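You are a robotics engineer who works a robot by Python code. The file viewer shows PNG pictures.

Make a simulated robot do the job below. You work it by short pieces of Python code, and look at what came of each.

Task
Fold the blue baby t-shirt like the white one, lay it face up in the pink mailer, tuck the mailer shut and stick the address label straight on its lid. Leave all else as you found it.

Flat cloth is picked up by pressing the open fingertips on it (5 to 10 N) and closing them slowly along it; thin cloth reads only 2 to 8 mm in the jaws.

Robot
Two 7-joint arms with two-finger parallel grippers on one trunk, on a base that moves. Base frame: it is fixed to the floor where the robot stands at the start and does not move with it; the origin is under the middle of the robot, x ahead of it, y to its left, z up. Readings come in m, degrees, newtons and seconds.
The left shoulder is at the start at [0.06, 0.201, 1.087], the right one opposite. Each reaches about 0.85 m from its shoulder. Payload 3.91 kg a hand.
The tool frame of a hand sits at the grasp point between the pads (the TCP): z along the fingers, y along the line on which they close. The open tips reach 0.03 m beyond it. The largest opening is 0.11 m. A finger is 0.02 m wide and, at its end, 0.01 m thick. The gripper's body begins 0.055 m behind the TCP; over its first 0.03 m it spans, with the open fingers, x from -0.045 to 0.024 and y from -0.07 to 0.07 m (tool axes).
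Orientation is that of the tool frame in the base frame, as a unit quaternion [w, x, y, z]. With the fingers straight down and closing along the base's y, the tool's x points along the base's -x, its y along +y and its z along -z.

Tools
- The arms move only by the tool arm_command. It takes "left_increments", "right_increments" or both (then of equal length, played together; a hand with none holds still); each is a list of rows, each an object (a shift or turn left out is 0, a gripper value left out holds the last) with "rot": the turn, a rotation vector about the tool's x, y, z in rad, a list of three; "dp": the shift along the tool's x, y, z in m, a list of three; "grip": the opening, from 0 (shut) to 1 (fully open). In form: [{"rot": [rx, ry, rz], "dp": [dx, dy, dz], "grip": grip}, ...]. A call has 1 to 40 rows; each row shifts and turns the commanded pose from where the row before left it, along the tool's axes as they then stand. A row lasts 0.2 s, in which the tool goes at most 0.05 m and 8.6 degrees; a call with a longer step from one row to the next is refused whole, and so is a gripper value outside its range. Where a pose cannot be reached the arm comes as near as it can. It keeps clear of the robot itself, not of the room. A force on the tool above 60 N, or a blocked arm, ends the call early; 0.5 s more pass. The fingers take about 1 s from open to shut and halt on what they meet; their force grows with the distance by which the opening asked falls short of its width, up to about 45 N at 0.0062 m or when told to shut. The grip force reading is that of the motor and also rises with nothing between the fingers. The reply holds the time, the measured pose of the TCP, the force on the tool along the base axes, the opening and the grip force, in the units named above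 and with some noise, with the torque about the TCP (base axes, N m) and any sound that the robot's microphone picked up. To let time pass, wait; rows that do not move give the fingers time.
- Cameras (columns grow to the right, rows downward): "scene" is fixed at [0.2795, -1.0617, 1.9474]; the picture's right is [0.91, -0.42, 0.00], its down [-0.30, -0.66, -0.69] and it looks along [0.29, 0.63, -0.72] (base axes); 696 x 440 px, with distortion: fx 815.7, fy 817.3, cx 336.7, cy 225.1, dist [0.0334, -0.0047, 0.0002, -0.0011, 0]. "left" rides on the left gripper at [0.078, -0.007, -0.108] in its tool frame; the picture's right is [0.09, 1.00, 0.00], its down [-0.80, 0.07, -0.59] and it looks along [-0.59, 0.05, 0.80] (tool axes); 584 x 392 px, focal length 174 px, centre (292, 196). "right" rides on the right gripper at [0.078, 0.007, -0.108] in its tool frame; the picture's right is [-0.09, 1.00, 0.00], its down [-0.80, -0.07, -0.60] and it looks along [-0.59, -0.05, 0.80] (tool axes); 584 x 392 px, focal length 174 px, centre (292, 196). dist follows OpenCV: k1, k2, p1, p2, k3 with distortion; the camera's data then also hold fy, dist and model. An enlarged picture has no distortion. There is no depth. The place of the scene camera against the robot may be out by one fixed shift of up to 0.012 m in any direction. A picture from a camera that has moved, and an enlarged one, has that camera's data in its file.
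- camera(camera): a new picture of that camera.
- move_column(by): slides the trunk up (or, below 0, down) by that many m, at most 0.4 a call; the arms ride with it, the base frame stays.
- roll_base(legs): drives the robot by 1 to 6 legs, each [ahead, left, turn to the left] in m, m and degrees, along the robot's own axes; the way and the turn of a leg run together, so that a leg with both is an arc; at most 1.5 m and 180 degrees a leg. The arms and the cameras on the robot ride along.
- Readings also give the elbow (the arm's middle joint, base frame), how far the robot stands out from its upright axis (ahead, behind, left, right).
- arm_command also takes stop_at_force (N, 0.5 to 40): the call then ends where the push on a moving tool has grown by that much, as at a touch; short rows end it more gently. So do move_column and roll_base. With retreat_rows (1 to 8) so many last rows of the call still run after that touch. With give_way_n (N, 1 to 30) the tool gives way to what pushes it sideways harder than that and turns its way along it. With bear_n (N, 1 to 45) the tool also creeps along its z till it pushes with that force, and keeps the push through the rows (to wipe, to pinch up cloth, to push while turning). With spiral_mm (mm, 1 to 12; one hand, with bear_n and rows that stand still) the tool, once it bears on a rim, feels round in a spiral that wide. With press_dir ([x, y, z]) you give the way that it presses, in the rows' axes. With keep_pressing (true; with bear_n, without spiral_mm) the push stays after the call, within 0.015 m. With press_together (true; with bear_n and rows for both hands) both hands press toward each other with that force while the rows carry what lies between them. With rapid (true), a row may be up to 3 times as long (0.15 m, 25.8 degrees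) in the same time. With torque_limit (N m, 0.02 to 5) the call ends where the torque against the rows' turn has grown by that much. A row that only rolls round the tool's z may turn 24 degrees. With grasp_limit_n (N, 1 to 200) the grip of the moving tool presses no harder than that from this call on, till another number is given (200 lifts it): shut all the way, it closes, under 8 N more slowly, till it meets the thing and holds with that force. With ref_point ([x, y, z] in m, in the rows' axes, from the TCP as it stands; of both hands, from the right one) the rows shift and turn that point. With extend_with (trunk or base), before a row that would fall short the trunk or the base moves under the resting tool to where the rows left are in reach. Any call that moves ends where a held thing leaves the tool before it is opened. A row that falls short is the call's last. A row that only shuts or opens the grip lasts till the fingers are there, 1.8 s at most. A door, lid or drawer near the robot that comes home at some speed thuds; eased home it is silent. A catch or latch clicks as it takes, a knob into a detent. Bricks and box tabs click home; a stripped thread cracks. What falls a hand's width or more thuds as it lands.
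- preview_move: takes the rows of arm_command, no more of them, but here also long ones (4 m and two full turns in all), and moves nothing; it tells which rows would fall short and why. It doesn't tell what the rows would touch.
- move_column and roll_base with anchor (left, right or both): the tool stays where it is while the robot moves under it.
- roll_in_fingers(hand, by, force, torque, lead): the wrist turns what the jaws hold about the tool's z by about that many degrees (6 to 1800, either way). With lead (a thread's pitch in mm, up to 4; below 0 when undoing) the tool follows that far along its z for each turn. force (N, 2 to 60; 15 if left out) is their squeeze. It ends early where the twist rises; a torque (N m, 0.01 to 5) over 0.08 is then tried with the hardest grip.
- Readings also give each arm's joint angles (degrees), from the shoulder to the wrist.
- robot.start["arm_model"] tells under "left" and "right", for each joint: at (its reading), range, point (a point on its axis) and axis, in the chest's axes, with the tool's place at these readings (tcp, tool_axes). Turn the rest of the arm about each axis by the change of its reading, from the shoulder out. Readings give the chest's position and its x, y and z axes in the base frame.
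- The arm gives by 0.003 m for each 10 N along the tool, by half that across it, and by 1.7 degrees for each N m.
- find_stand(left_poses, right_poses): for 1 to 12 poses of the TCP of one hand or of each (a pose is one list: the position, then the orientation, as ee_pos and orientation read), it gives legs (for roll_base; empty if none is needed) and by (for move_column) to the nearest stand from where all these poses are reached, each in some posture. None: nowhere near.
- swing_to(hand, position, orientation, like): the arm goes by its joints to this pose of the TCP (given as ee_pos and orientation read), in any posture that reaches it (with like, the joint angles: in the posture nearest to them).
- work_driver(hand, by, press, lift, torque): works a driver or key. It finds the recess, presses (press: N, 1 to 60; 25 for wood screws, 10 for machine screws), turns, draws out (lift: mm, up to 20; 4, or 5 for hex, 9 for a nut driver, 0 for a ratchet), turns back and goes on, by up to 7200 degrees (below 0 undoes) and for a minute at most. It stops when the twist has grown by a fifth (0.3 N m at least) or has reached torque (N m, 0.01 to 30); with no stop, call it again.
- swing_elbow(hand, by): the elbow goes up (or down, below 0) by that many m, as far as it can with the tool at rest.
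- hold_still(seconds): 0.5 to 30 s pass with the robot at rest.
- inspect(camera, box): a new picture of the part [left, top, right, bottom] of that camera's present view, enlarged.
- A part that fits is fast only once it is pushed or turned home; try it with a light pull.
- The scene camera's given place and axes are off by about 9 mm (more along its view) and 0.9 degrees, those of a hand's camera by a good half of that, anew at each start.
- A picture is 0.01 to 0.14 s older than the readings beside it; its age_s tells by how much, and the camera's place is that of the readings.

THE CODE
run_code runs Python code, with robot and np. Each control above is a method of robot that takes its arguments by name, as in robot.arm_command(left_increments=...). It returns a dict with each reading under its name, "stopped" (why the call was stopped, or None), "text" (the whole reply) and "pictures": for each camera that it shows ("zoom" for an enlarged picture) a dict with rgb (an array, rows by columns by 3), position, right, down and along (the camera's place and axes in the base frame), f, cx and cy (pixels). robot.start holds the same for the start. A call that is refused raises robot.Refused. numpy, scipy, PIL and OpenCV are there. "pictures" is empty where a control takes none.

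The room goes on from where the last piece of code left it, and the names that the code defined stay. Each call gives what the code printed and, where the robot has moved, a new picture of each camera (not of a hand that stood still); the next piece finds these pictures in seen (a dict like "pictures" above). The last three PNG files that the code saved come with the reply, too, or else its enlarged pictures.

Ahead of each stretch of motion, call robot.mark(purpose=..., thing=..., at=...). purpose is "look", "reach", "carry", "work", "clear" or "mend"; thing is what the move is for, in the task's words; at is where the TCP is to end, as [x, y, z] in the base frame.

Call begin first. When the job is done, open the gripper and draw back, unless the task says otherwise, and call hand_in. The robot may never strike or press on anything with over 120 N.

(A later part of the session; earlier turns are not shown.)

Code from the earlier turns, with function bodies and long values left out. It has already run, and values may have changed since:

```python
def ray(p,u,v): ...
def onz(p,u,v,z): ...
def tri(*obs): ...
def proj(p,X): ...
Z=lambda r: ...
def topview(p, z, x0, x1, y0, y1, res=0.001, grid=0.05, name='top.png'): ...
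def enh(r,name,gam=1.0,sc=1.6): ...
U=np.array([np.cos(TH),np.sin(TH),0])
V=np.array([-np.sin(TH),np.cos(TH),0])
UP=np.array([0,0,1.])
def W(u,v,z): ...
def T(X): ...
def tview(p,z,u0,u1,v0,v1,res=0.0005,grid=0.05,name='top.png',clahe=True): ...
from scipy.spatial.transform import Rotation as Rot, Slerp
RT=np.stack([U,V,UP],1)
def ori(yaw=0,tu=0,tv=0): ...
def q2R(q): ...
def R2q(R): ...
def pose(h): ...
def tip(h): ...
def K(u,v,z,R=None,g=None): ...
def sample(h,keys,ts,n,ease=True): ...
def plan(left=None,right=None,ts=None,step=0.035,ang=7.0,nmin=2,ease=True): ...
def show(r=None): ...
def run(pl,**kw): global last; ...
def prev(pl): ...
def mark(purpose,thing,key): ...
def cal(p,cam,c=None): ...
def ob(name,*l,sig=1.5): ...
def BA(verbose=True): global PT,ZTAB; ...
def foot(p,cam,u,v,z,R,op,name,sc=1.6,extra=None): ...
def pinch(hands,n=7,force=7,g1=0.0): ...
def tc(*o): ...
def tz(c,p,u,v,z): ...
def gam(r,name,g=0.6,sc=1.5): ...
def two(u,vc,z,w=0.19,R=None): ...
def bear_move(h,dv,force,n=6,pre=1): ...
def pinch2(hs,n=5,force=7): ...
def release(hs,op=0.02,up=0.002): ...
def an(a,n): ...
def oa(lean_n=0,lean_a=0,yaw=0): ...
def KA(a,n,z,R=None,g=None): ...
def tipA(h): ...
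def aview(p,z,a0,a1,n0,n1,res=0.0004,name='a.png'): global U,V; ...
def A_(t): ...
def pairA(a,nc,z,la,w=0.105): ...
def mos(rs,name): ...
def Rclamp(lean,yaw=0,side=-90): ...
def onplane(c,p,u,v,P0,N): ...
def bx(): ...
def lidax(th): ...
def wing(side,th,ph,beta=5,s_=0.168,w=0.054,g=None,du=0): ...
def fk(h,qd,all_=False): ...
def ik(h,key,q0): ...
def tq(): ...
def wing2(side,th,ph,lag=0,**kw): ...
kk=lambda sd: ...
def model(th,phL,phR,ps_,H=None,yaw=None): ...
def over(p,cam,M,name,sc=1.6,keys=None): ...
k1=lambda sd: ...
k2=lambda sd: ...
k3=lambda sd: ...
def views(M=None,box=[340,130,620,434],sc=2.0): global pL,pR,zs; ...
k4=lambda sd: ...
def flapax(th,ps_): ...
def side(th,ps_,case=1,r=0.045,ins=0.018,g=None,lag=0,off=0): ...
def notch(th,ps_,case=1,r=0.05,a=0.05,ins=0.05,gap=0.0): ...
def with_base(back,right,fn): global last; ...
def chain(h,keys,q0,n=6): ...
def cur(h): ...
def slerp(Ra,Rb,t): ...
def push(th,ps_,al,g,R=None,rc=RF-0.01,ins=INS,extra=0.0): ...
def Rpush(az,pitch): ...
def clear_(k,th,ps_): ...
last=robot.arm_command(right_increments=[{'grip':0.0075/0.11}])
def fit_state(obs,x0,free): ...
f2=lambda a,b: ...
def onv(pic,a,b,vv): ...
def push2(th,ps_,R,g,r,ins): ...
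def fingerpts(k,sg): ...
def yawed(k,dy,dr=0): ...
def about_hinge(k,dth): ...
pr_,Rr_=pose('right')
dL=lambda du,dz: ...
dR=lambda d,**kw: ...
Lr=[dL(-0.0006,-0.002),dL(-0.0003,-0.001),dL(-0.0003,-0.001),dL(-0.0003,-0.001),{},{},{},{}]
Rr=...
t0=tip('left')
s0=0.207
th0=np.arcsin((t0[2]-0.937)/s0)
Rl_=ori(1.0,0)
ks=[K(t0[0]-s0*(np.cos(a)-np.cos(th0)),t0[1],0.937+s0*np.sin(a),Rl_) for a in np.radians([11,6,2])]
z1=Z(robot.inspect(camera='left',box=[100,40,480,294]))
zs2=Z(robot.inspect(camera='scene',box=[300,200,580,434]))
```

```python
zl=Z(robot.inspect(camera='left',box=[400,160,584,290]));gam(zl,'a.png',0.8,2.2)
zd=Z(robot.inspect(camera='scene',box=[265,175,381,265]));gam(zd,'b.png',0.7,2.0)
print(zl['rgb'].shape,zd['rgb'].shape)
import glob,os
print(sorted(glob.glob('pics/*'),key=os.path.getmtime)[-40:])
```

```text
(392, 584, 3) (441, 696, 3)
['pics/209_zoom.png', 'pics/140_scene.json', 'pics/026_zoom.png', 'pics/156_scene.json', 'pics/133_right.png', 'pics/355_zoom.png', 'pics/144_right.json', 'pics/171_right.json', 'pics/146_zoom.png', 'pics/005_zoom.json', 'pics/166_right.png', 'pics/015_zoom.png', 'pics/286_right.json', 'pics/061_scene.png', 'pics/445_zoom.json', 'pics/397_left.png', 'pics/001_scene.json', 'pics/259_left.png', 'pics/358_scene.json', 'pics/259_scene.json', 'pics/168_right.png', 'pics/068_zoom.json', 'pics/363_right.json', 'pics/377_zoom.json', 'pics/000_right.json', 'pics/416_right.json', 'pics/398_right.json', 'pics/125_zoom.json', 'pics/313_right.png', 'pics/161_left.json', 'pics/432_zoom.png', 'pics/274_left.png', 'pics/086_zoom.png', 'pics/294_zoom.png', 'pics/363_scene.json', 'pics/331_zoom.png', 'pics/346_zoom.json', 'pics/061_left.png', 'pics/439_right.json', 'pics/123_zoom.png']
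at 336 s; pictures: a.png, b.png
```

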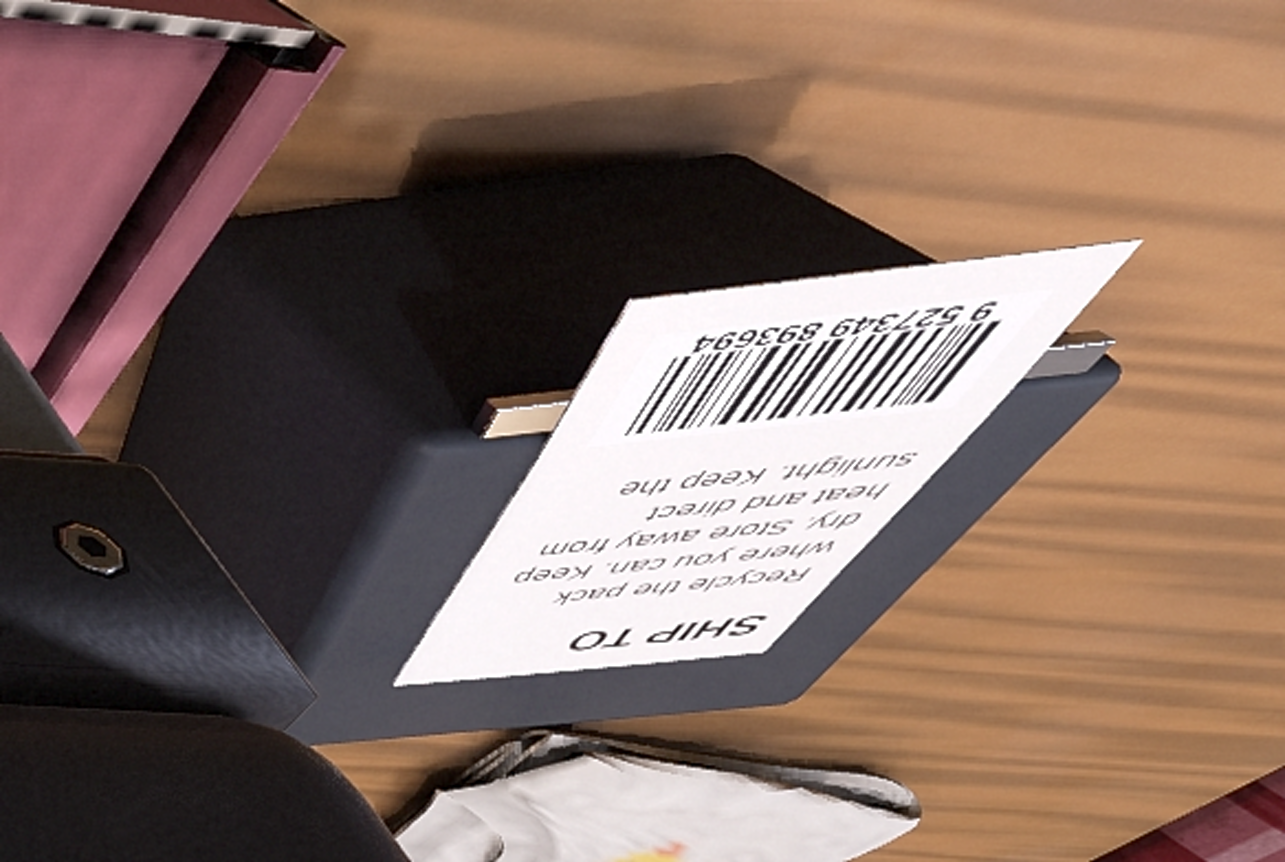

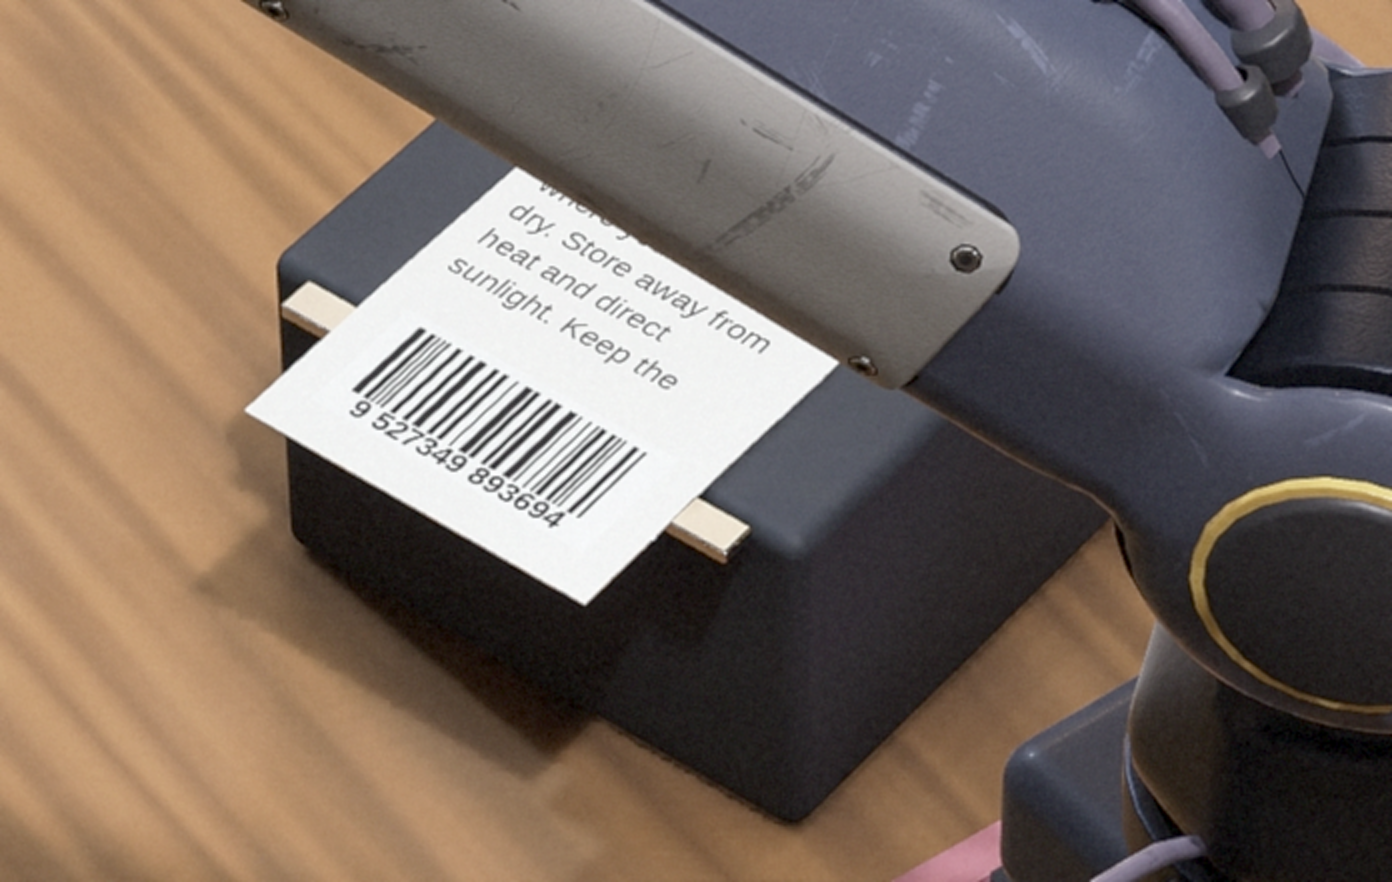

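```python
fa=lambda a,b:((a+.5)/2.2-.5,(b+.5)/2.2-.5)
pts={'A':((1142,239),(245,411)),'B':((629,299),(586,605)),'barL front':((1115,340),(281,305)),'barR front':((496,409),(725,554)),'barR back':((483,437),(750,530))}
G={}
for k,(a,b) in pts.items():
    G[k],e=tc(('left',zl,*fa(*a)),('scene',zd,*f2(*b)));print(k,G[k],e)
for z in (0.922,0.924,0.926):
    print(z,[tz('left',zl,*fa(*a),z)[:2] for a in [(1142,239),(629,299),(766,652),(394,685)]],[tz('scene',zd,*f2(*b),z)[:2] for b in [(245,411),(586,605)]])
a_=np.array([np.cos(np.radians(15.6)),np.sin(np.radians(15.6)),0]);N0=(G['A']+G['B'])/2
print('overhang to bar front',(G['barR front']-N0)@a_,(G['barL front']-N0)@a_,'bar back',(G['barR back']-N0)@a_)
# closed box
pL=robot.camera(camera='left')['pictures']['left']
f1=lambda a,b,s:((a+.5)/s-.5,(b+.5)/s-.5)
print('box top corners (scene)',[tz('scene',zs2,*f2(*b),0.9345)[:2] for b in [(250,292),(672,735),(1092,451),(655,64)]])
print('box top corners (left)',[tz('left',z1,*f2(*b),0.9345)[:2] for b in [(1052,392),(78,286)]])
```

```text
A [ 0.1146 -0.4426  0.9217] [0.0008, 0.0008]
B [ 0.1356 -0.5159  0.9213] [0.0007, 0.0007]
barL front [ 0.135  -0.4241  0.9212] [0.0007, 0.0007]
barR front [ 0.1624 -0.5203  0.921 ] [0.0006, 0.0006]
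barR back [ 0.1688 -0.5188  0.9218] [0.0006, 0.0006]
0.922 [array([ 0.1136, -0.4438]), array([ 0.1343, -0.5172]), array([ 0.2241, -0.411 ]), array([ 0.245 , -0.4844])] [array([ 0.1154, -0.4425]), array([ 0.136 , -0.5163])]
0.924 [array([ 0.1125, -0.4478]), array([ 0.1329, -0.5202]), array([ 0.2216, -0.4154]), array([ 0.2422, -0.4879])] [array([ 0.1144, -0.4442]), array([ 0.135 , -0.5178])]
0.926 [array([ 0.1115, -0.4518]), array([ 0.1316, -0.5232]), array([ 0.2191, -0.4198]), array([ 0.2394, -0.4913])] [array([ 0.1133, -0.4458]), array([ 0.1339, -0.5193])]
overhang to bar front 0.024871333456202696 0.024383031881690338 bar back 0.0314696979623416
box top corners (scene) [array([ 0.0902, -0.6065]), array([ 0.0878, -0.8752]), array([ 0.3129, -0.879 ]), array([ 0.3171, -0.609 ])]
box top corners (left) [array([ 0.0898, -0.6068]), array([ 0.0882, -0.8738])]
at 336 s; pictures: none, as the robot has not moved
```

```python
def Rlab(yaw,tau,sd,roll=0):
    a=np.radians(yaw);t=np.radians(tau)
    z=np.array([np.cos(a)*np.cos(t),np.sin(a)*np.cos(t),-np.sin(t)]);x=sd*np.array([-np.sin(a),np.cos(a),0])
    return RT@np.stack([x,np.cross(z,x),z],1)@Rot.from_rotvec([0,0,np.radians(roll)]).as_matrix()
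N0=np.array([0.1249,-0.4798,0.9218]);a_=np.array([np.cos(np.radians(16)),np.sin(np.radians(16)),0])
Rc=cur('left')[1];t0=tip('left')
for sd in (1,-1):
    Rg=Rlab(16,8,sd)
    ks=[K(t0[0],t0[1]+0.004,0.962,Rc),K(0.095,-0.60,1.0,slerp(Rc,Rg,0.45),0.5),K(0.075,-0.505,0.955,slerp(Rc,Rg,0.88),0.3),K(*(N0-0.025*a_+[0,0,0.004]),Rg,0.3)]
    ks2=ks+[K(*(N0+0.019*a_),Rg),K(*(N0+0.03*a_+[0,0,0.06]),Rg),K(0.163,-0.742,0.99,Rlab(-0.7,10,sd)),K(0.163,-0.742,0.955,Rlab(-0.7,10,sd)),K(0.09,-0.742,0.965,Rlab(-0.7,10,sd))]
    print('side',sd);prev(plan(left=ks2,ang=15,step=0.05))
    for o in chain('left',ks2,last['left_joint angles']): print('   ',*o)
```

```text
side 1
30 rows: every row is in reach
    [-21.  47.  15.  85. -31.  64.  51.] 0.0 [-0.07 -0.52  1.33]
    [-32.  31.   5. 116. -71.  61.  55.] 0.0 [-0.15 -0.5   1.39]
    [ -28.   53.  -12.  146. -137.   88.   96.] 0.0 [-0.06 -0.56  1.32]
    [ -22.   68.  -22.  140. -152.  101.  101.] 0.0 [-0.01 -0.58  1.25]
    [ -21.   65.  -26.  134. -157.   93.   99.] 0.0 [-0.01 -0.57  1.26]
    [ -26.   51.  -29.  137. -159.   83.   93.] 0.0 [-0.06 -0.55  1.33]
    [ -49.   58.  -10.  120. -135.   73.   74.] 0.0 [-0.11 -0.66  1.33]
    [ -47.   65.  -10.  118. -137.   76.   78.] 0.0 [-0.09 -0.68  1.3 ]
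    [ -54.   64.   -4.  128. -128.   84.   81.] 0.0 [-0.12 -0.69  1.31]
side -1
31 rows: left hand would fall short: row 13, 14, 15, 16, 17, 18, 19, 20, 21, 22, 23, 24, 25, 26, 27, 28, 29, 30, 31 (row 13: joint 4, 5, 7 at its end (1 is at the shoulder); short by 0.013 m and 6.0 degrees; another posture of the arm reaches the last pose; with extend_with the robot looks for a place from which the rows are in reach)
    [-21.  47.  15.  85. -31.  64.  51.] 0.0 [-0.07 -0.52  1.33]
    [ -20.   14.   -5.  132. -101.   13.  146.] 0.0 [-0.22 -0.43  1.41]
    [  61.   78.   74.  151. -164.   97.  172.] 36.1 [-0.14 -0.22  1.06]
    [  63.   85.   77.  144. -164.   97.  172.] 77.3 [-0.15 -0.22  1.01]
    [  63.   83.   76.  136. -164.   88.  172.] 74.3 [-0.15 -0.22  1.02]
    [  61.   80.   82.  137. -164.   91.  172.] 49.2 [-0.14 -0.22  1.04]
    [  16.   92.   75.  120. -164.  104.  172.] 47.8 [ 0.03 -0.43  1.04]
    [  17.   94.   73.  119. -164.  102.  172.] 60.2 [ 0.02 -0.43  1.03]
    [  14.   97.   75.  130. -164.  115.  172.] 65.2 [ 0.03 -0.45  1.02]
at 336 s; pictures: scene
```

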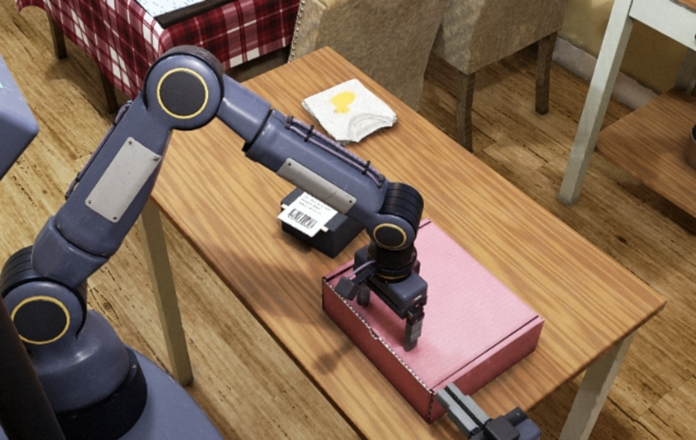

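```python
Rg=Rlab(16,8,1)
ks=[K(t0[0],t0[1]+0.004,0.962,Rc),K(0.10,-0.61,0.99,slerp(Rc,Rg,0.45),0.5),K(0.088,-0.51,0.948,slerp(Rc,Rg,0.88),0.3),K(*(N0-0.012*a_+[0,0,0.002]),Rg,0.28)]
pl=plan(left=ks,ang=8,step=0.035)
x=prev(pl)
if 'every row' in x['text']:
    mark('reach','address label',K(*(N0+0.019*a_),Rg))
    run(pl);tq()
    zl=Z(robot.inspect(camera='left',box=[200,90,400,240]));gam(zl,'a.png',0.7,2.0)
    zs2=Z(robot.inspect(camera='scene',box=[260,160,580,434]));enh(zs2,'b.png',sc=2.0)
```

```text
19 rows: every row is in reach
t 340.5 stopped None
  left tip [ 0.1123 -0.4826  0.9214] z [ 0.9516  0.2724 -0.1423] y [0.1368 0.0391 0.9898] F [2.4932 2.2878 1.3   ] open 0.0311 gf 0.1 q [-23.9, 69.0, -26.2, 138.7, -152.8, 98.1, 103.8]
  right tip [ 0.0954 -0.8843  0.954 ] z [0.0257 0.9997 0.0039] y [-0.999   0.0255  0.0378] F [-0.4123 -0.0053  0.2   ] open 0.0064 gf 0.0 q [53.0, 58.7, 31.6, 91.8, -145.1, -75.0, 45.2]
   ["left joints allow a turn about the tool's z of: [180.0, -90.0]"]
    left F [2.4932 2.2878 1.3   ] M [-0.1069  0.1999 -0.22  ]
    right F [-0.4123 -0.0053  0.2   ] M [-0.0412 -0.0005  0.02  ]
at 340 s; pictures: scene, left, a.png, b.png
```

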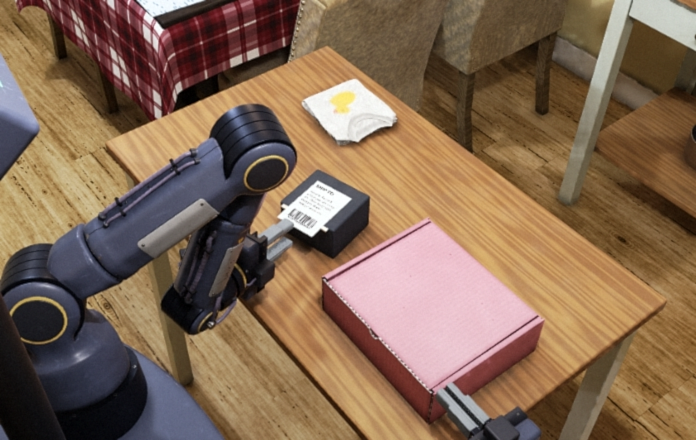

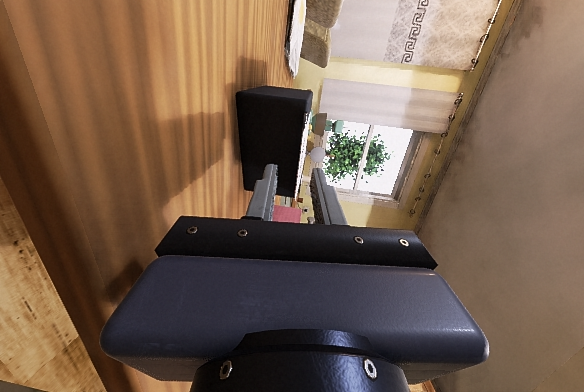

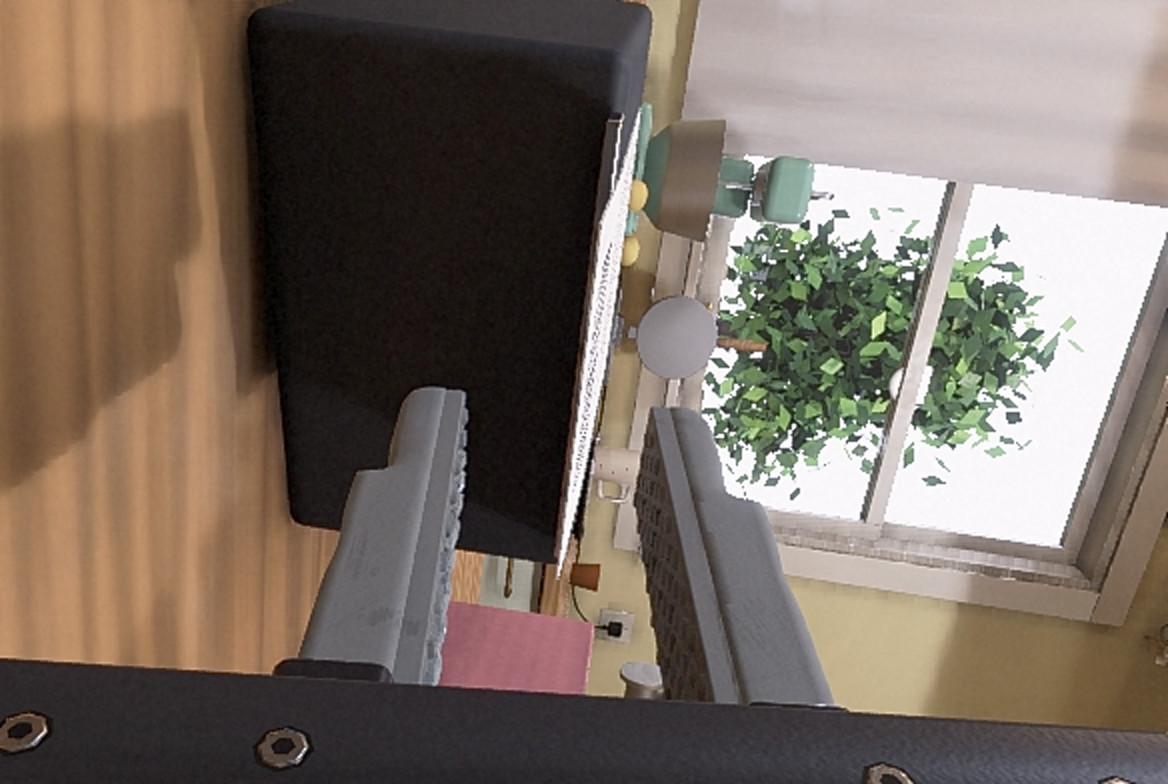

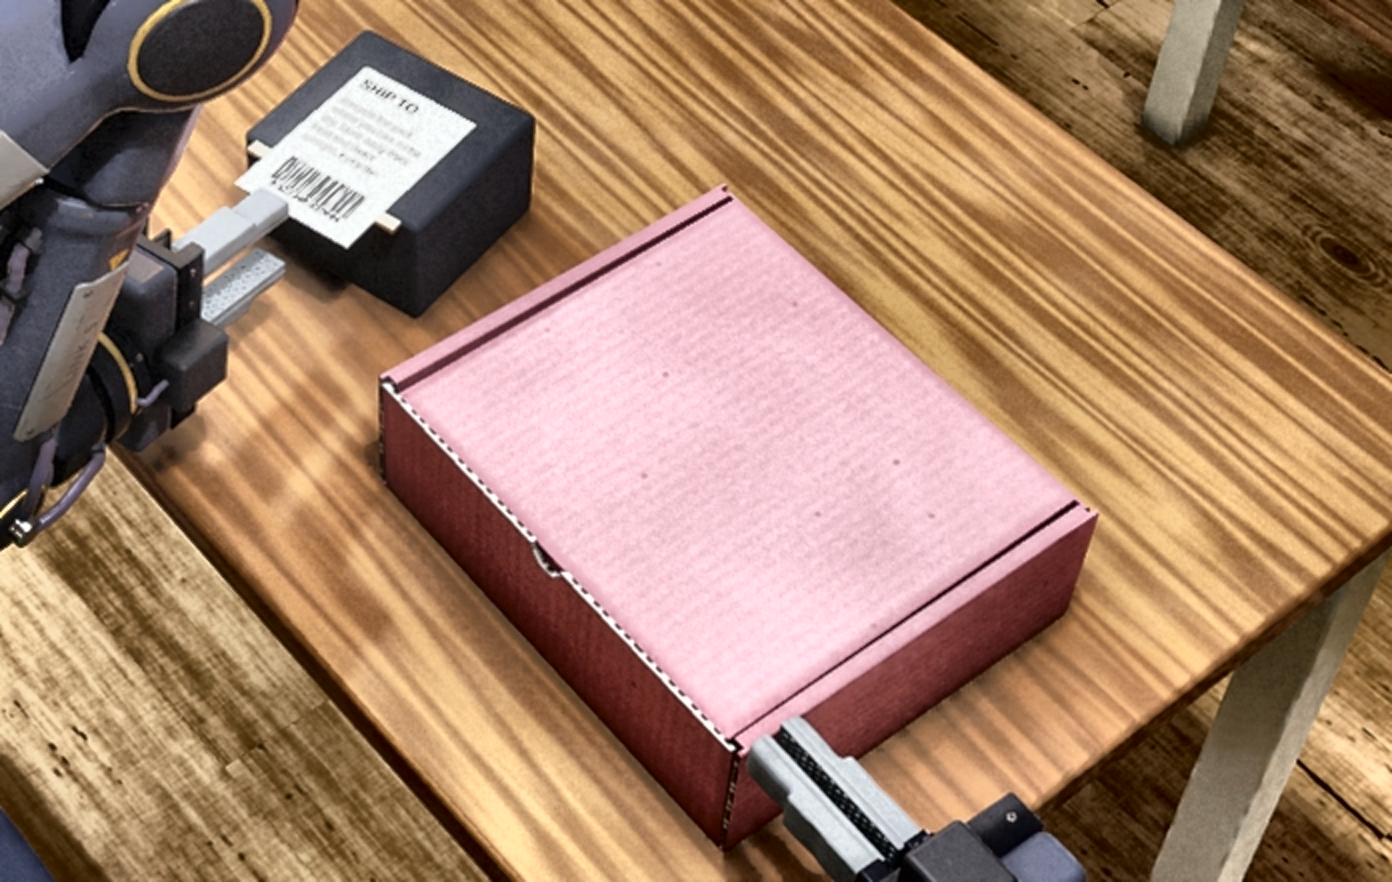

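```python
for nm,px,P in (('A',(602,210),G['A']),('B',(559,577),G['B'])):
    print(nm,onplane('left',zl,*f2(*px),P,a_), (proj(cal(zl,'left'),W(*P))[0]+.5)*2-.5)
p,R=pose('left')
for sg in (-1,1): print('pad tip',sg,(proj(cal(zl,'left'),p+0.03*R[:,2]+0.01*R[:,0]+sg*0.01555*R[:,1])[0]+.5)*2-.5)
kg=K(*(N0+0.0195*a_+[0,0,-0.0003]),Rg,0.12)
pl=plan(left=[kg],step=0.01,nmin=4)
prev(pl)
```

```text
A [ 0.1143 -0.4413  0.9248] [582.7444 215.5248]
B [ 0.1356 -0.5159  0.9254] [540.3787 574.0587]
pad tip -1 [465.2641 391.8316]
pad tip 1 [642.8117 406.5171]
4 rows: every row is in reach
at 340 s; pictures: scene
```

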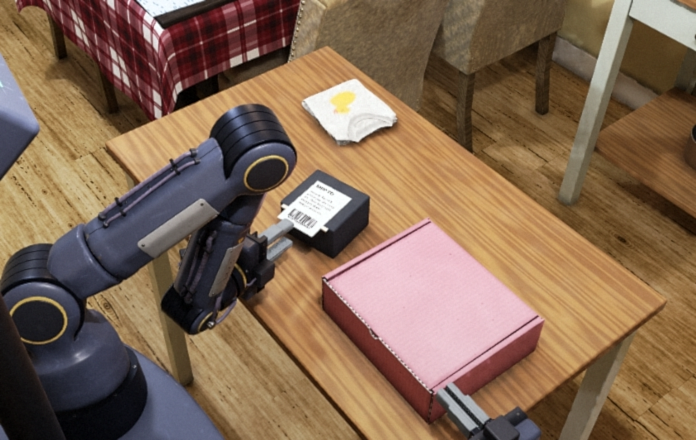

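```python
N0=np.array([0.1246,-0.4810,0.9245])
kg=K(*(N0+0.019*a_+[0,0,-0.001]),Rg,0.14)
pl=plan(left=[kg],step=0.01,nmin=4)
pl['left_increments']+=[{'grip':0.0},{}]
mark('reach','address label',kg)
run(pl,grasp_limit_n=20);tq()
zl=Z(robot.inspect(camera='left',box=[200,90,400,240]));gam(zl,'a.png',0.7,2.0)
zd=Z(robot.inspect(camera='scene',box=[255,170,381,265]));gam(zd,'b.png',0.7,2.0)
```

```text
t 342.8 stopped None
  left tip [ 0.1442 -0.4756  0.927 ] z [ 0.9544  0.274  -0.1184] y [0.1141 0.0317 0.993 ] F [3.0134 1.4455 9.6   ] open 0.0003 gf 17.5 q [-23.3, 66.6, -28.4, 133.7, -155.5, 93.1, 101.5]
  right tip [ 0.0952 -0.8844  0.9538] z [0.0248 0.9997 0.005 ] y [-0.9989  0.0246  0.0387] F [-0.292  0.069  0.1  ] open 0.0064 gf 0.1 q [53.0, 58.8, 31.5, 91.7, -145.2, -75.0, 45.2]
   ["left joints allow a turn about the tool's z of: [180.0, -90.0]"]
    left F [3.0134 1.4455 9.6   ] M [ 0.1155 -0.1198 -0.16  ]
    right F [-0.292  0.069  0.1  ] M [-0.012  -0.0074  0.04  ]
at 343 s; pictures: scene, left, a.png, b.png
```

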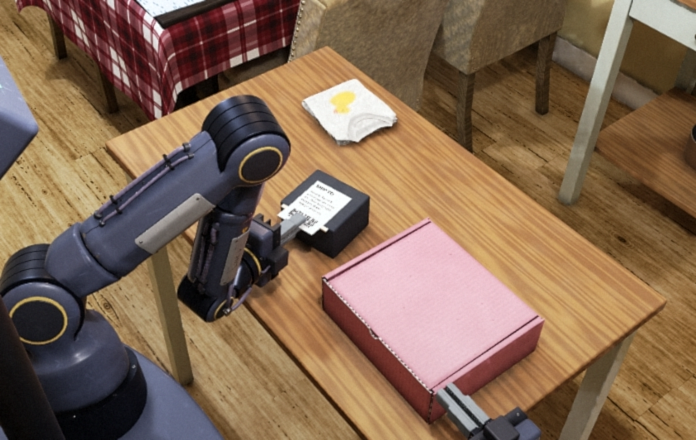

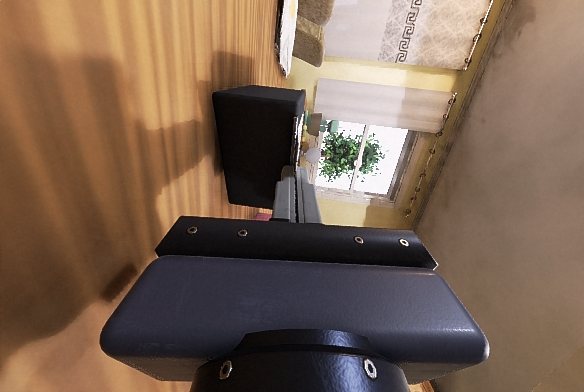

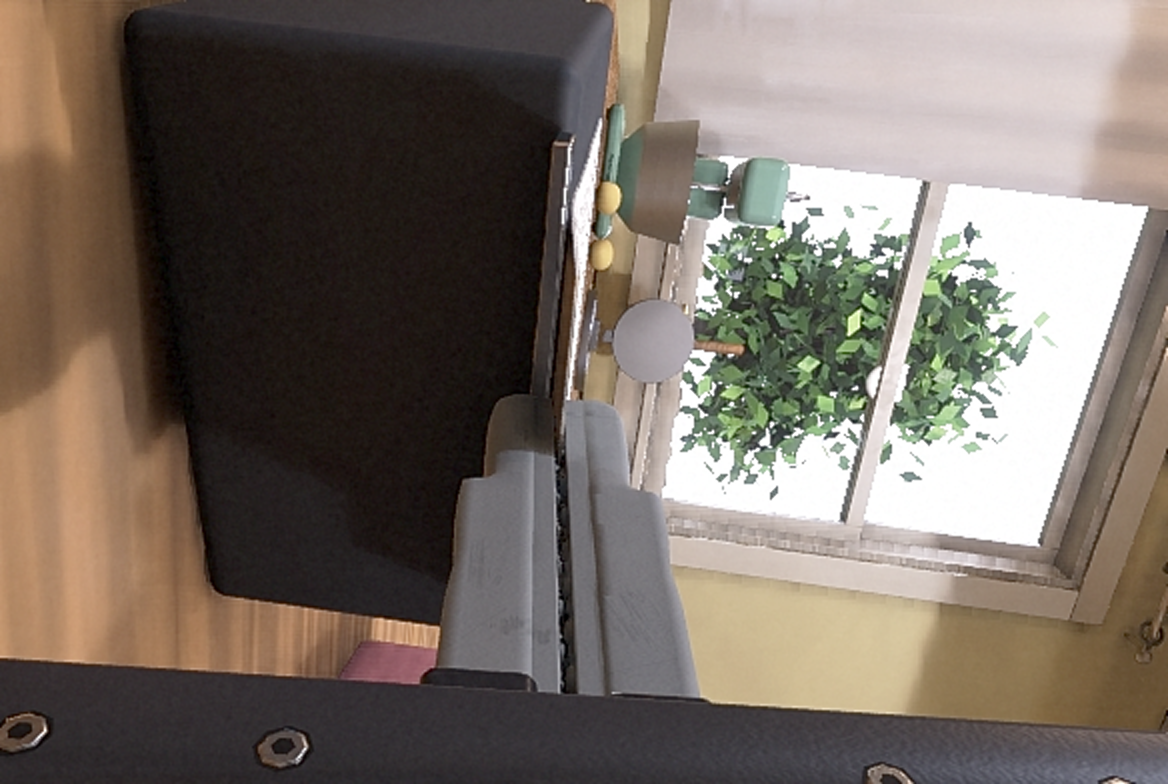

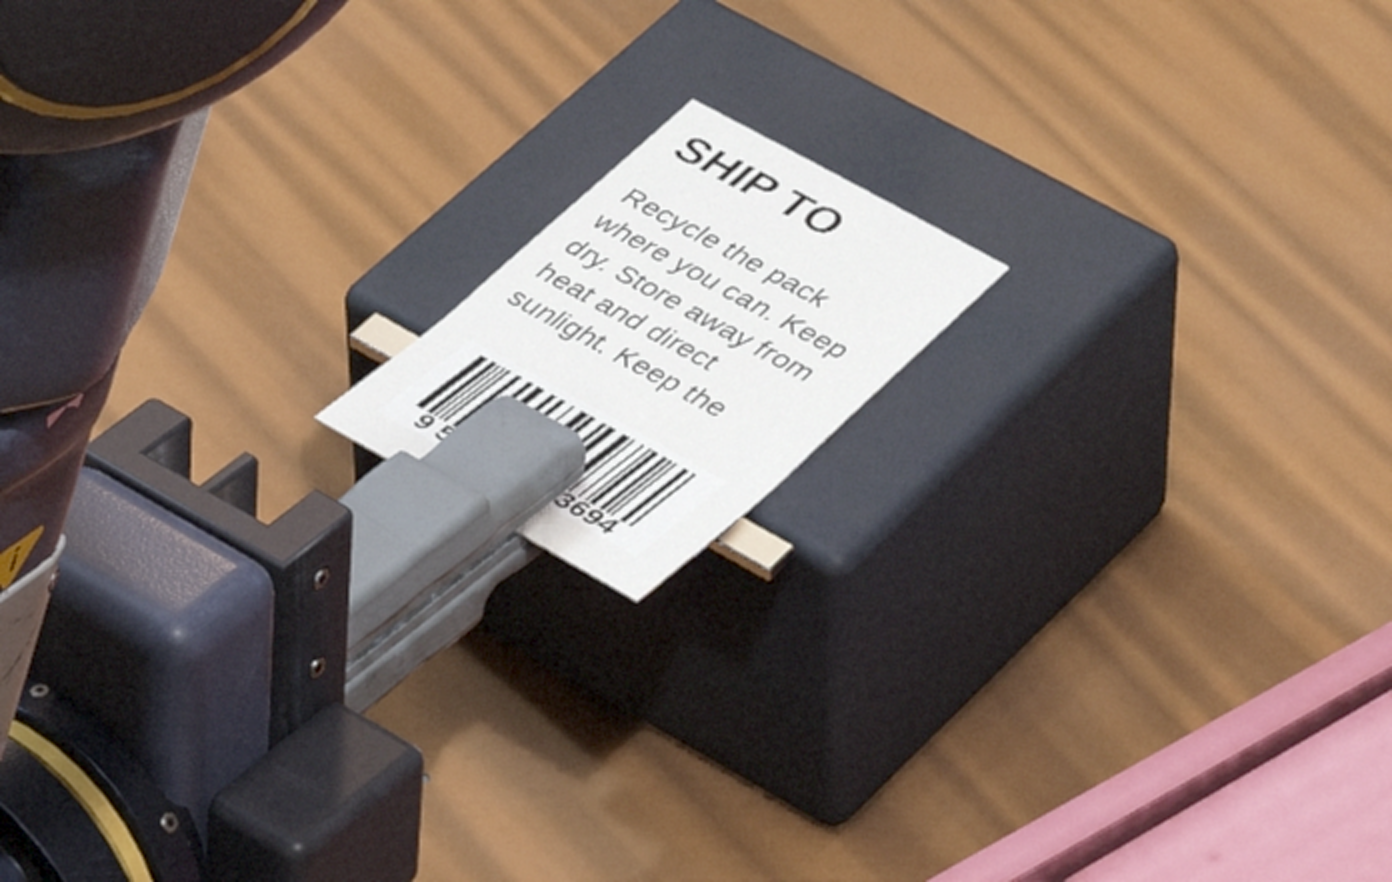

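```python
t0=tip('left')
ks=[K(*(t0+[0,0,0.008]),cur('left')[1]),K(*(t0+0.003*a_+[0,0,0.04]),cur('left')[1])]
pl=plan(left=ks,step=0.006)
mark('carry','address label',ks[-1])
run(pl,stop_at_force=16);tq()
zl=Z(robot.inspect(camera='left',box=[200,70,400,240]));gam(zl,'a.png',0.7,2.0)
zd=Z(robot.inspect(camera='scene',box=[255,155,381,260]));gam(zd,'b.png',0.7,2.0)
```

```text
t 345.4 stopped None
  left tip [ 0.1474 -0.4749  0.9627] z [ 0.9521  0.2732 -0.1372] y [0.1318 0.038  0.9905] F [2.7338 2.4364 1.5   ] open 0.0003 gf 17.7 q [-26.6, 57.2, -30.2, 136.8, -157.3, 86.4, 97.6]
  right tip [ 0.0954 -0.8843  0.954 ] z [0.0248 0.9997 0.005 ] y [-0.9989  0.0246  0.0387] F [-0.2459  0.2637  0.    ] open 0.0064 gf 0.0 q [53.0, 58.7, 31.6, 91.8, -145.2, -75.0, 45.2]
   ["left joints allow a turn about the tool's z of: [190.0, -100.0]"]
    left F [2.7338 2.4364 1.5   ] M [-0.1     0.2291 -0.23  ]
    right F [-0.2459  0.2637  0.    ] M [-0.012  -0.0074  0.05  ]
at 345 s; pictures: scene, left, a.png, b.png
```

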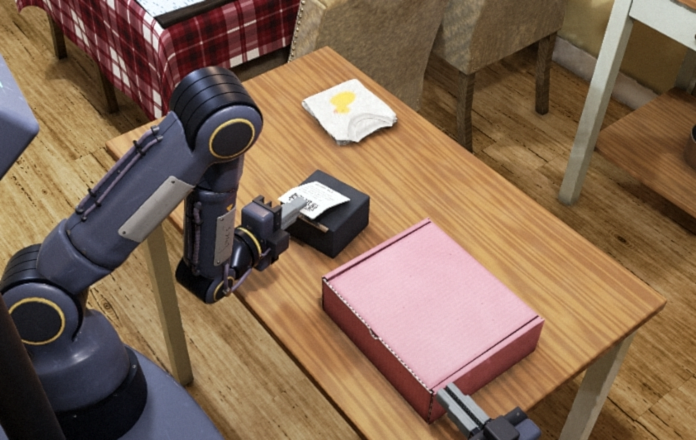

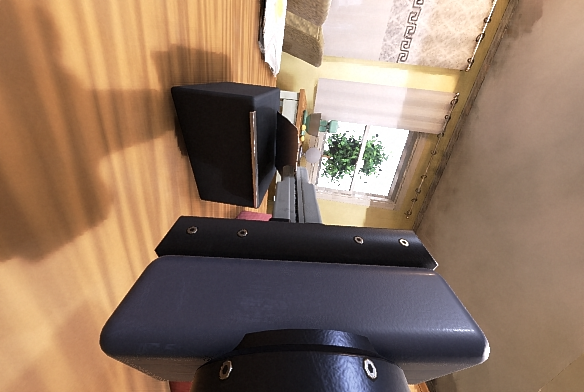

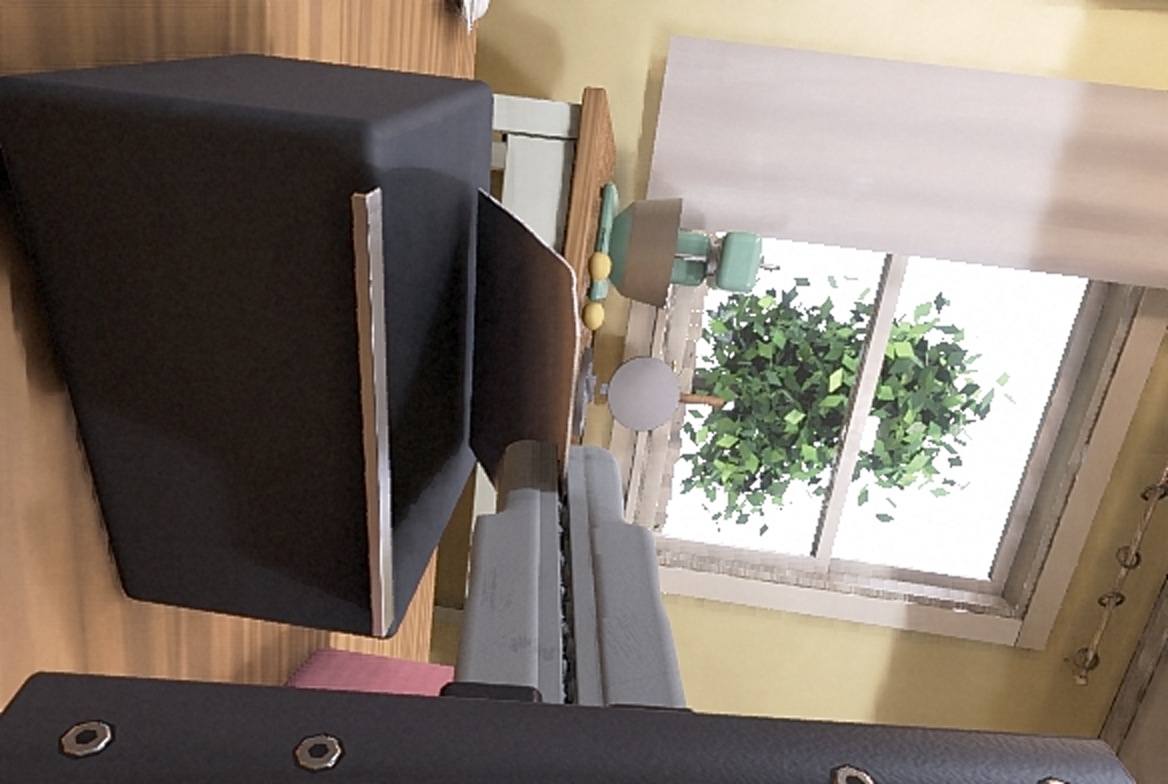

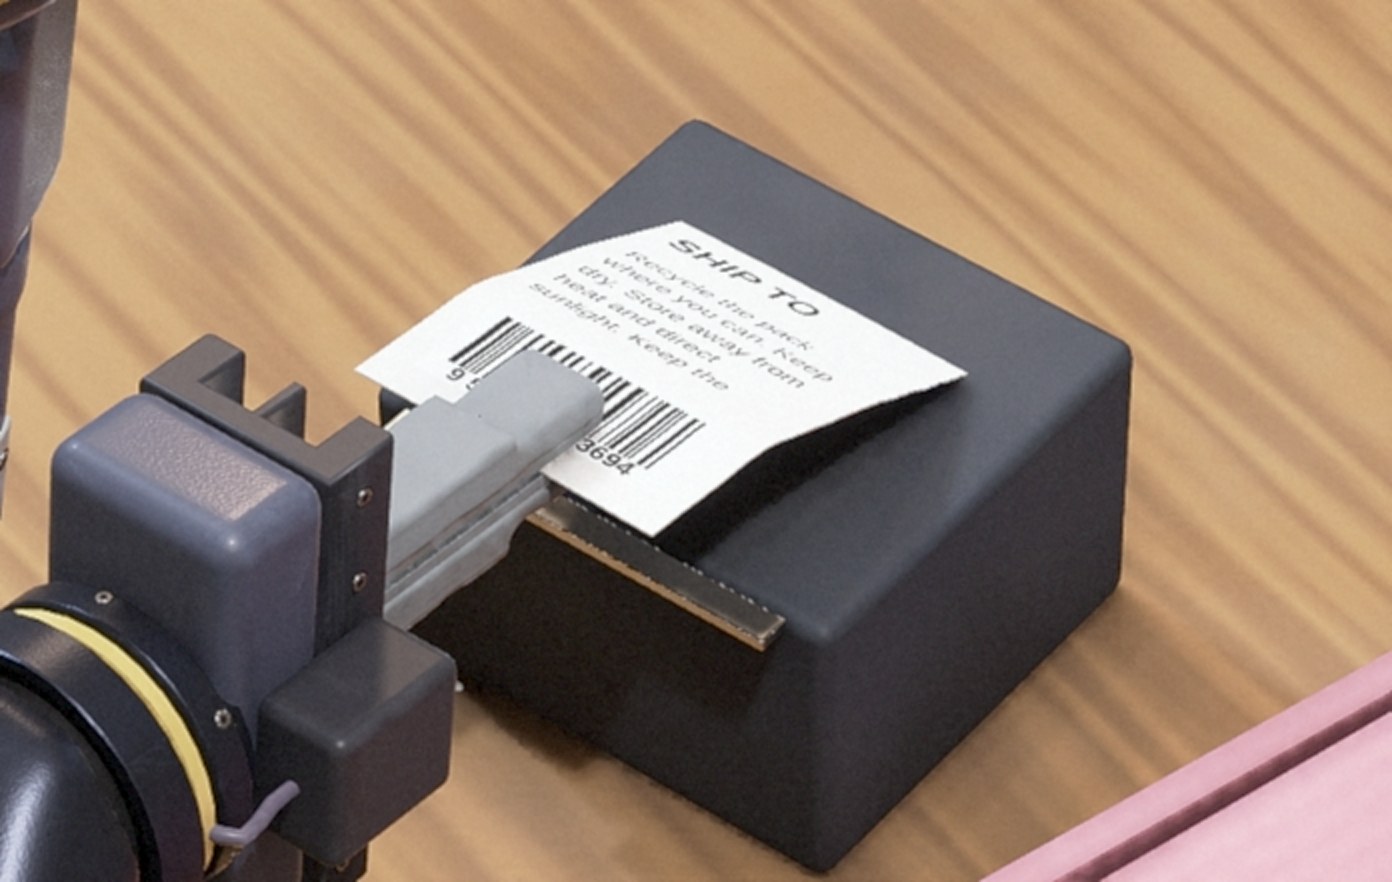

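```python
t0=tip('left');Rp=Rlab(-0.5,6,1)
ks=[K(t0[0]+0.004,t0[1]-0.012,1.005,Rlab(15,7,1)),K(0.162,-0.62,1.02,Rlab(7,6,1)),K(0.170,-0.742,1.003,Rp)]
pl=plan(left=ks,step=0.025,ang=5)
x=prev(pl)
if 'every row' in x['text']:
    mark('carry','address label',ks[-1])
    run(pl);tq()
    zl=Z(robot.inspect(camera='left',box=[170,60,400,240]));gam(zl,'a.png',0.7,2.0)
    zd=Z(robot.inspect(camera='scene',box=[300,205,560,434]));gam(zd,'b.png',0.8,2.2)
```

```text
18 rows: every row is in reach
t 349.8 stopped None
  left tip [ 0.1715 -0.7426  1.0026] z [ 0.9947 -0.0092 -0.1026] y [ 0.1026 -0.0004  0.9947] F [3.1797 1.7145 1.5   ] open 0.0003 gf 17.2 q [-52.6, 59.8, -14.9, 119.2, -135.2, 73.8, 77.7]
  right tip [ 0.0955 -0.8844  0.954 ] z [0.0268 0.9996 0.0052] y [-0.9988  0.0266  0.0407] F [-0.315  -0.0283 -0.1   ] open 0.0064 gf 0.0 q [53.0, 58.6, 31.6, 91.9, -145.1, -75.0, 45.3]
   ["left joints allow a turn about the tool's z of: [190.0, -140.0]"]
    left F [3.1797 1.7145 1.5   ] M [-0.0152  0.2399 -0.24  ]
    right F [-0.315  -0.0283 -0.1   ] M [-0.0023 -0.0097  0.03  ]
at 350 s; pictures: scene, left, a.png, b.png
```

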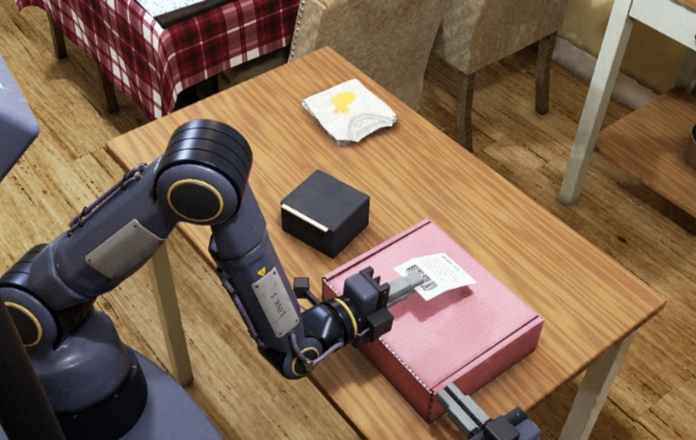

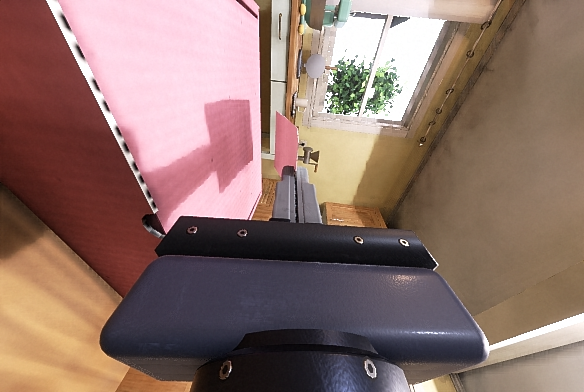

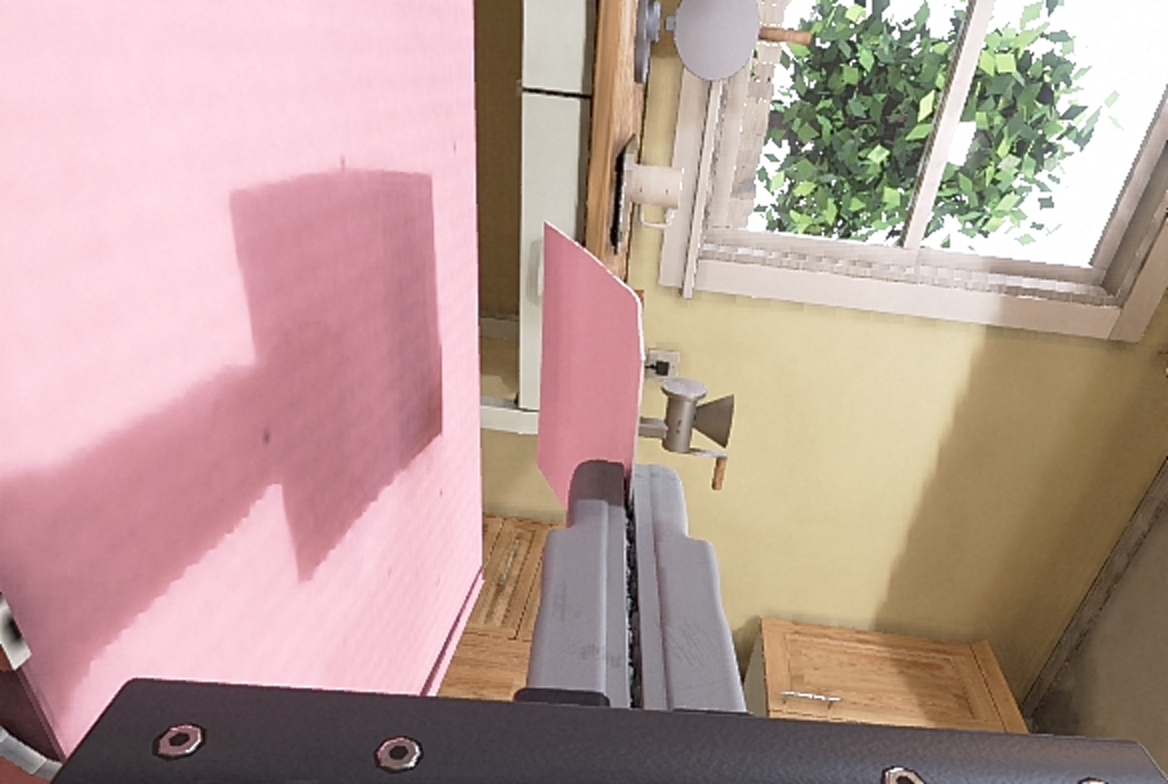

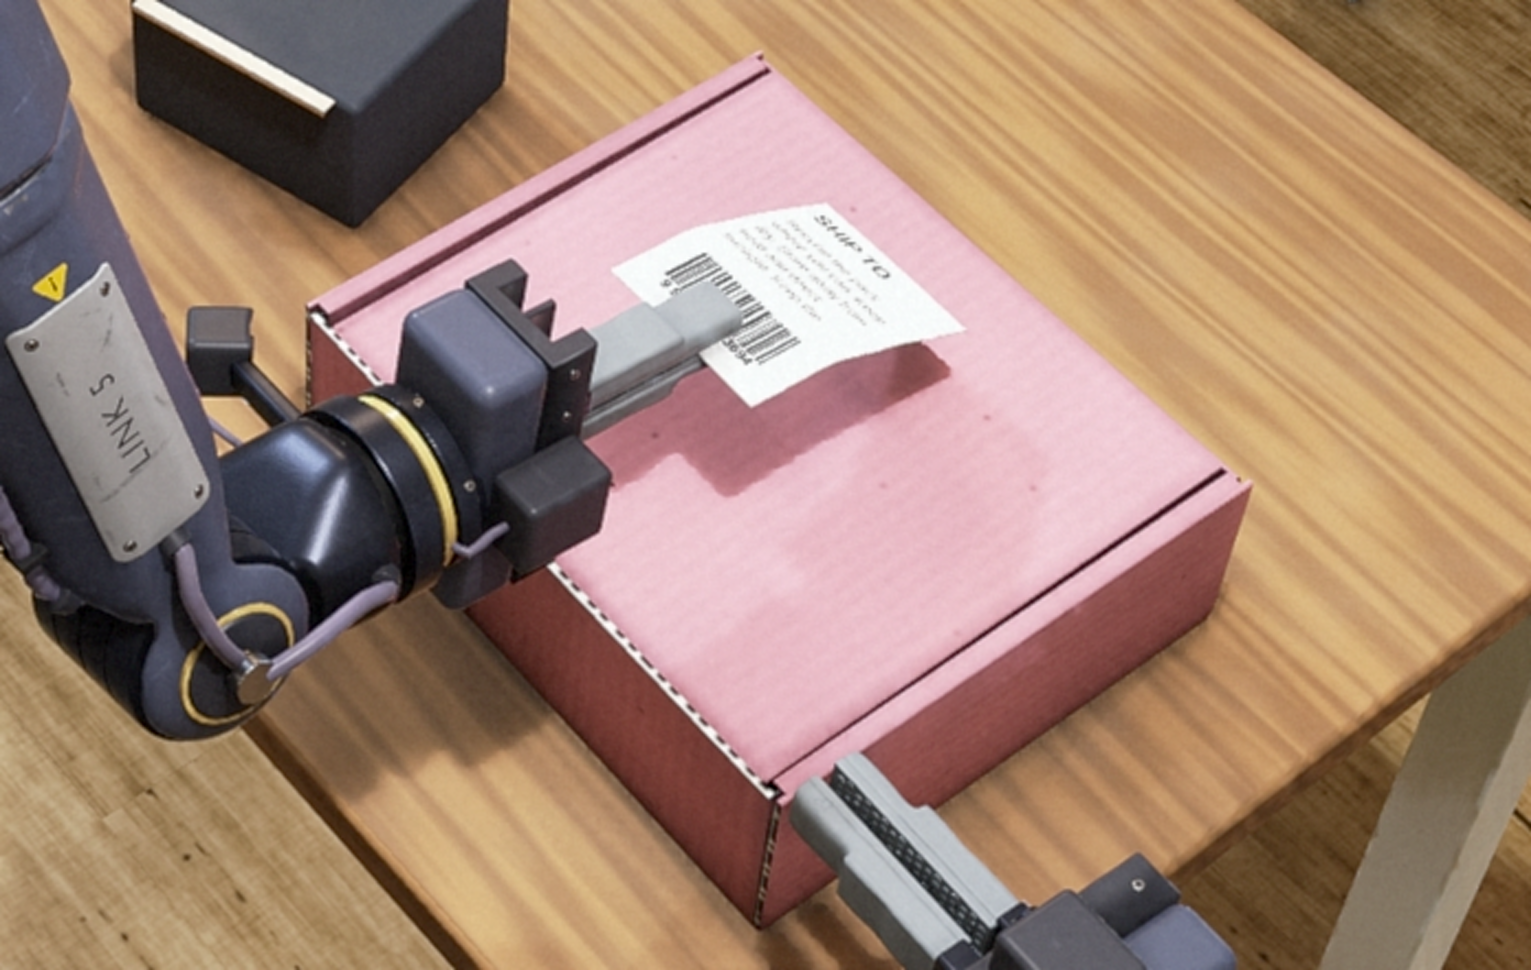

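```python
CL,e1=tc(('left',zl,*f2(545,222)),('scene',zd,*fa(828,203)));CR,e2=tc(('left',zl,*f2(538,466)),('scene',zd,*fa(966,329)))
print('far corners',CL,e1,CR,e2,'far edge yaw',np.degrees(np.arctan2(-(CL-CR)[0],(CL-CR)[1])),np.linalg.norm(CL-CR))
zz=(CL[2]+CR[2])/2
a,b=tz('scene',zd,*fa(828,203),zz),tz('scene',zd,*fa(966,329),zz);print('scene only far',a,b,np.degrees(np.arctan2(-(a-b)[0],(a-b)[1])))
a2,b2=tz('scene',zd,*fa(612,269),1.0046),tz('scene',zd,*fa(752,407),1.0046);print('near',a2,b2,np.degrees(np.arctan2(-(a2-b2)[0],(a2-b2)[1])))
B=[tz('scene',zd,*fa(*x),0.9345) for x in [(306,305),(783,802),(1252,483),(760,51)]];print(np.array(B))
print('box yaws',np.degrees(np.arctan2(-(B[0]-B[1])[0],(B[0]-B[1])[1])),np.degrees(np.arctan2(-(B[3]-B[2])[0],(B[3]-B[2])[1])),np.degrees(np.arctan2((B[3]-B[0])[1],(B[3]-B[0])[0])),np.degrees(np.arctan2((B[2]-B[1])[1],(B[2]-B[1])[0])),'centre',np.mean(B,0))
```

```text
far corners [ 0.2596 -0.7058  0.9688] [0.0004, 0.0004] [ 0.2577 -0.7815  0.9695] [0.0003, 0.0003] far edge yaw -1.417841991373767 0.0757425490693352
scene only far [ 0.2591 -0.7064  0.9691] [ 0.2577 -0.7816  0.9691] -1.0624595007629067
near [ 0.1525 -0.7046  1.0046] [ 0.1508 -0.7808  1.0046] -1.2459905166642358
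[[ 0.0907 -0.6056  0.9345]
 [ 0.0892 -0.8748  0.9345]
 [ 0.3137 -0.8779  0.9345]
 [ 0.3166 -0.6086  0.9345]]
box yaws -0.3045622741492567 -0.6116495552113116 -0.7786639771920727 -0.7942017171833325 centre [ 0.2025 -0.7417  0.9345]
at 350 s; pictures: none, as the robot has not moved
```

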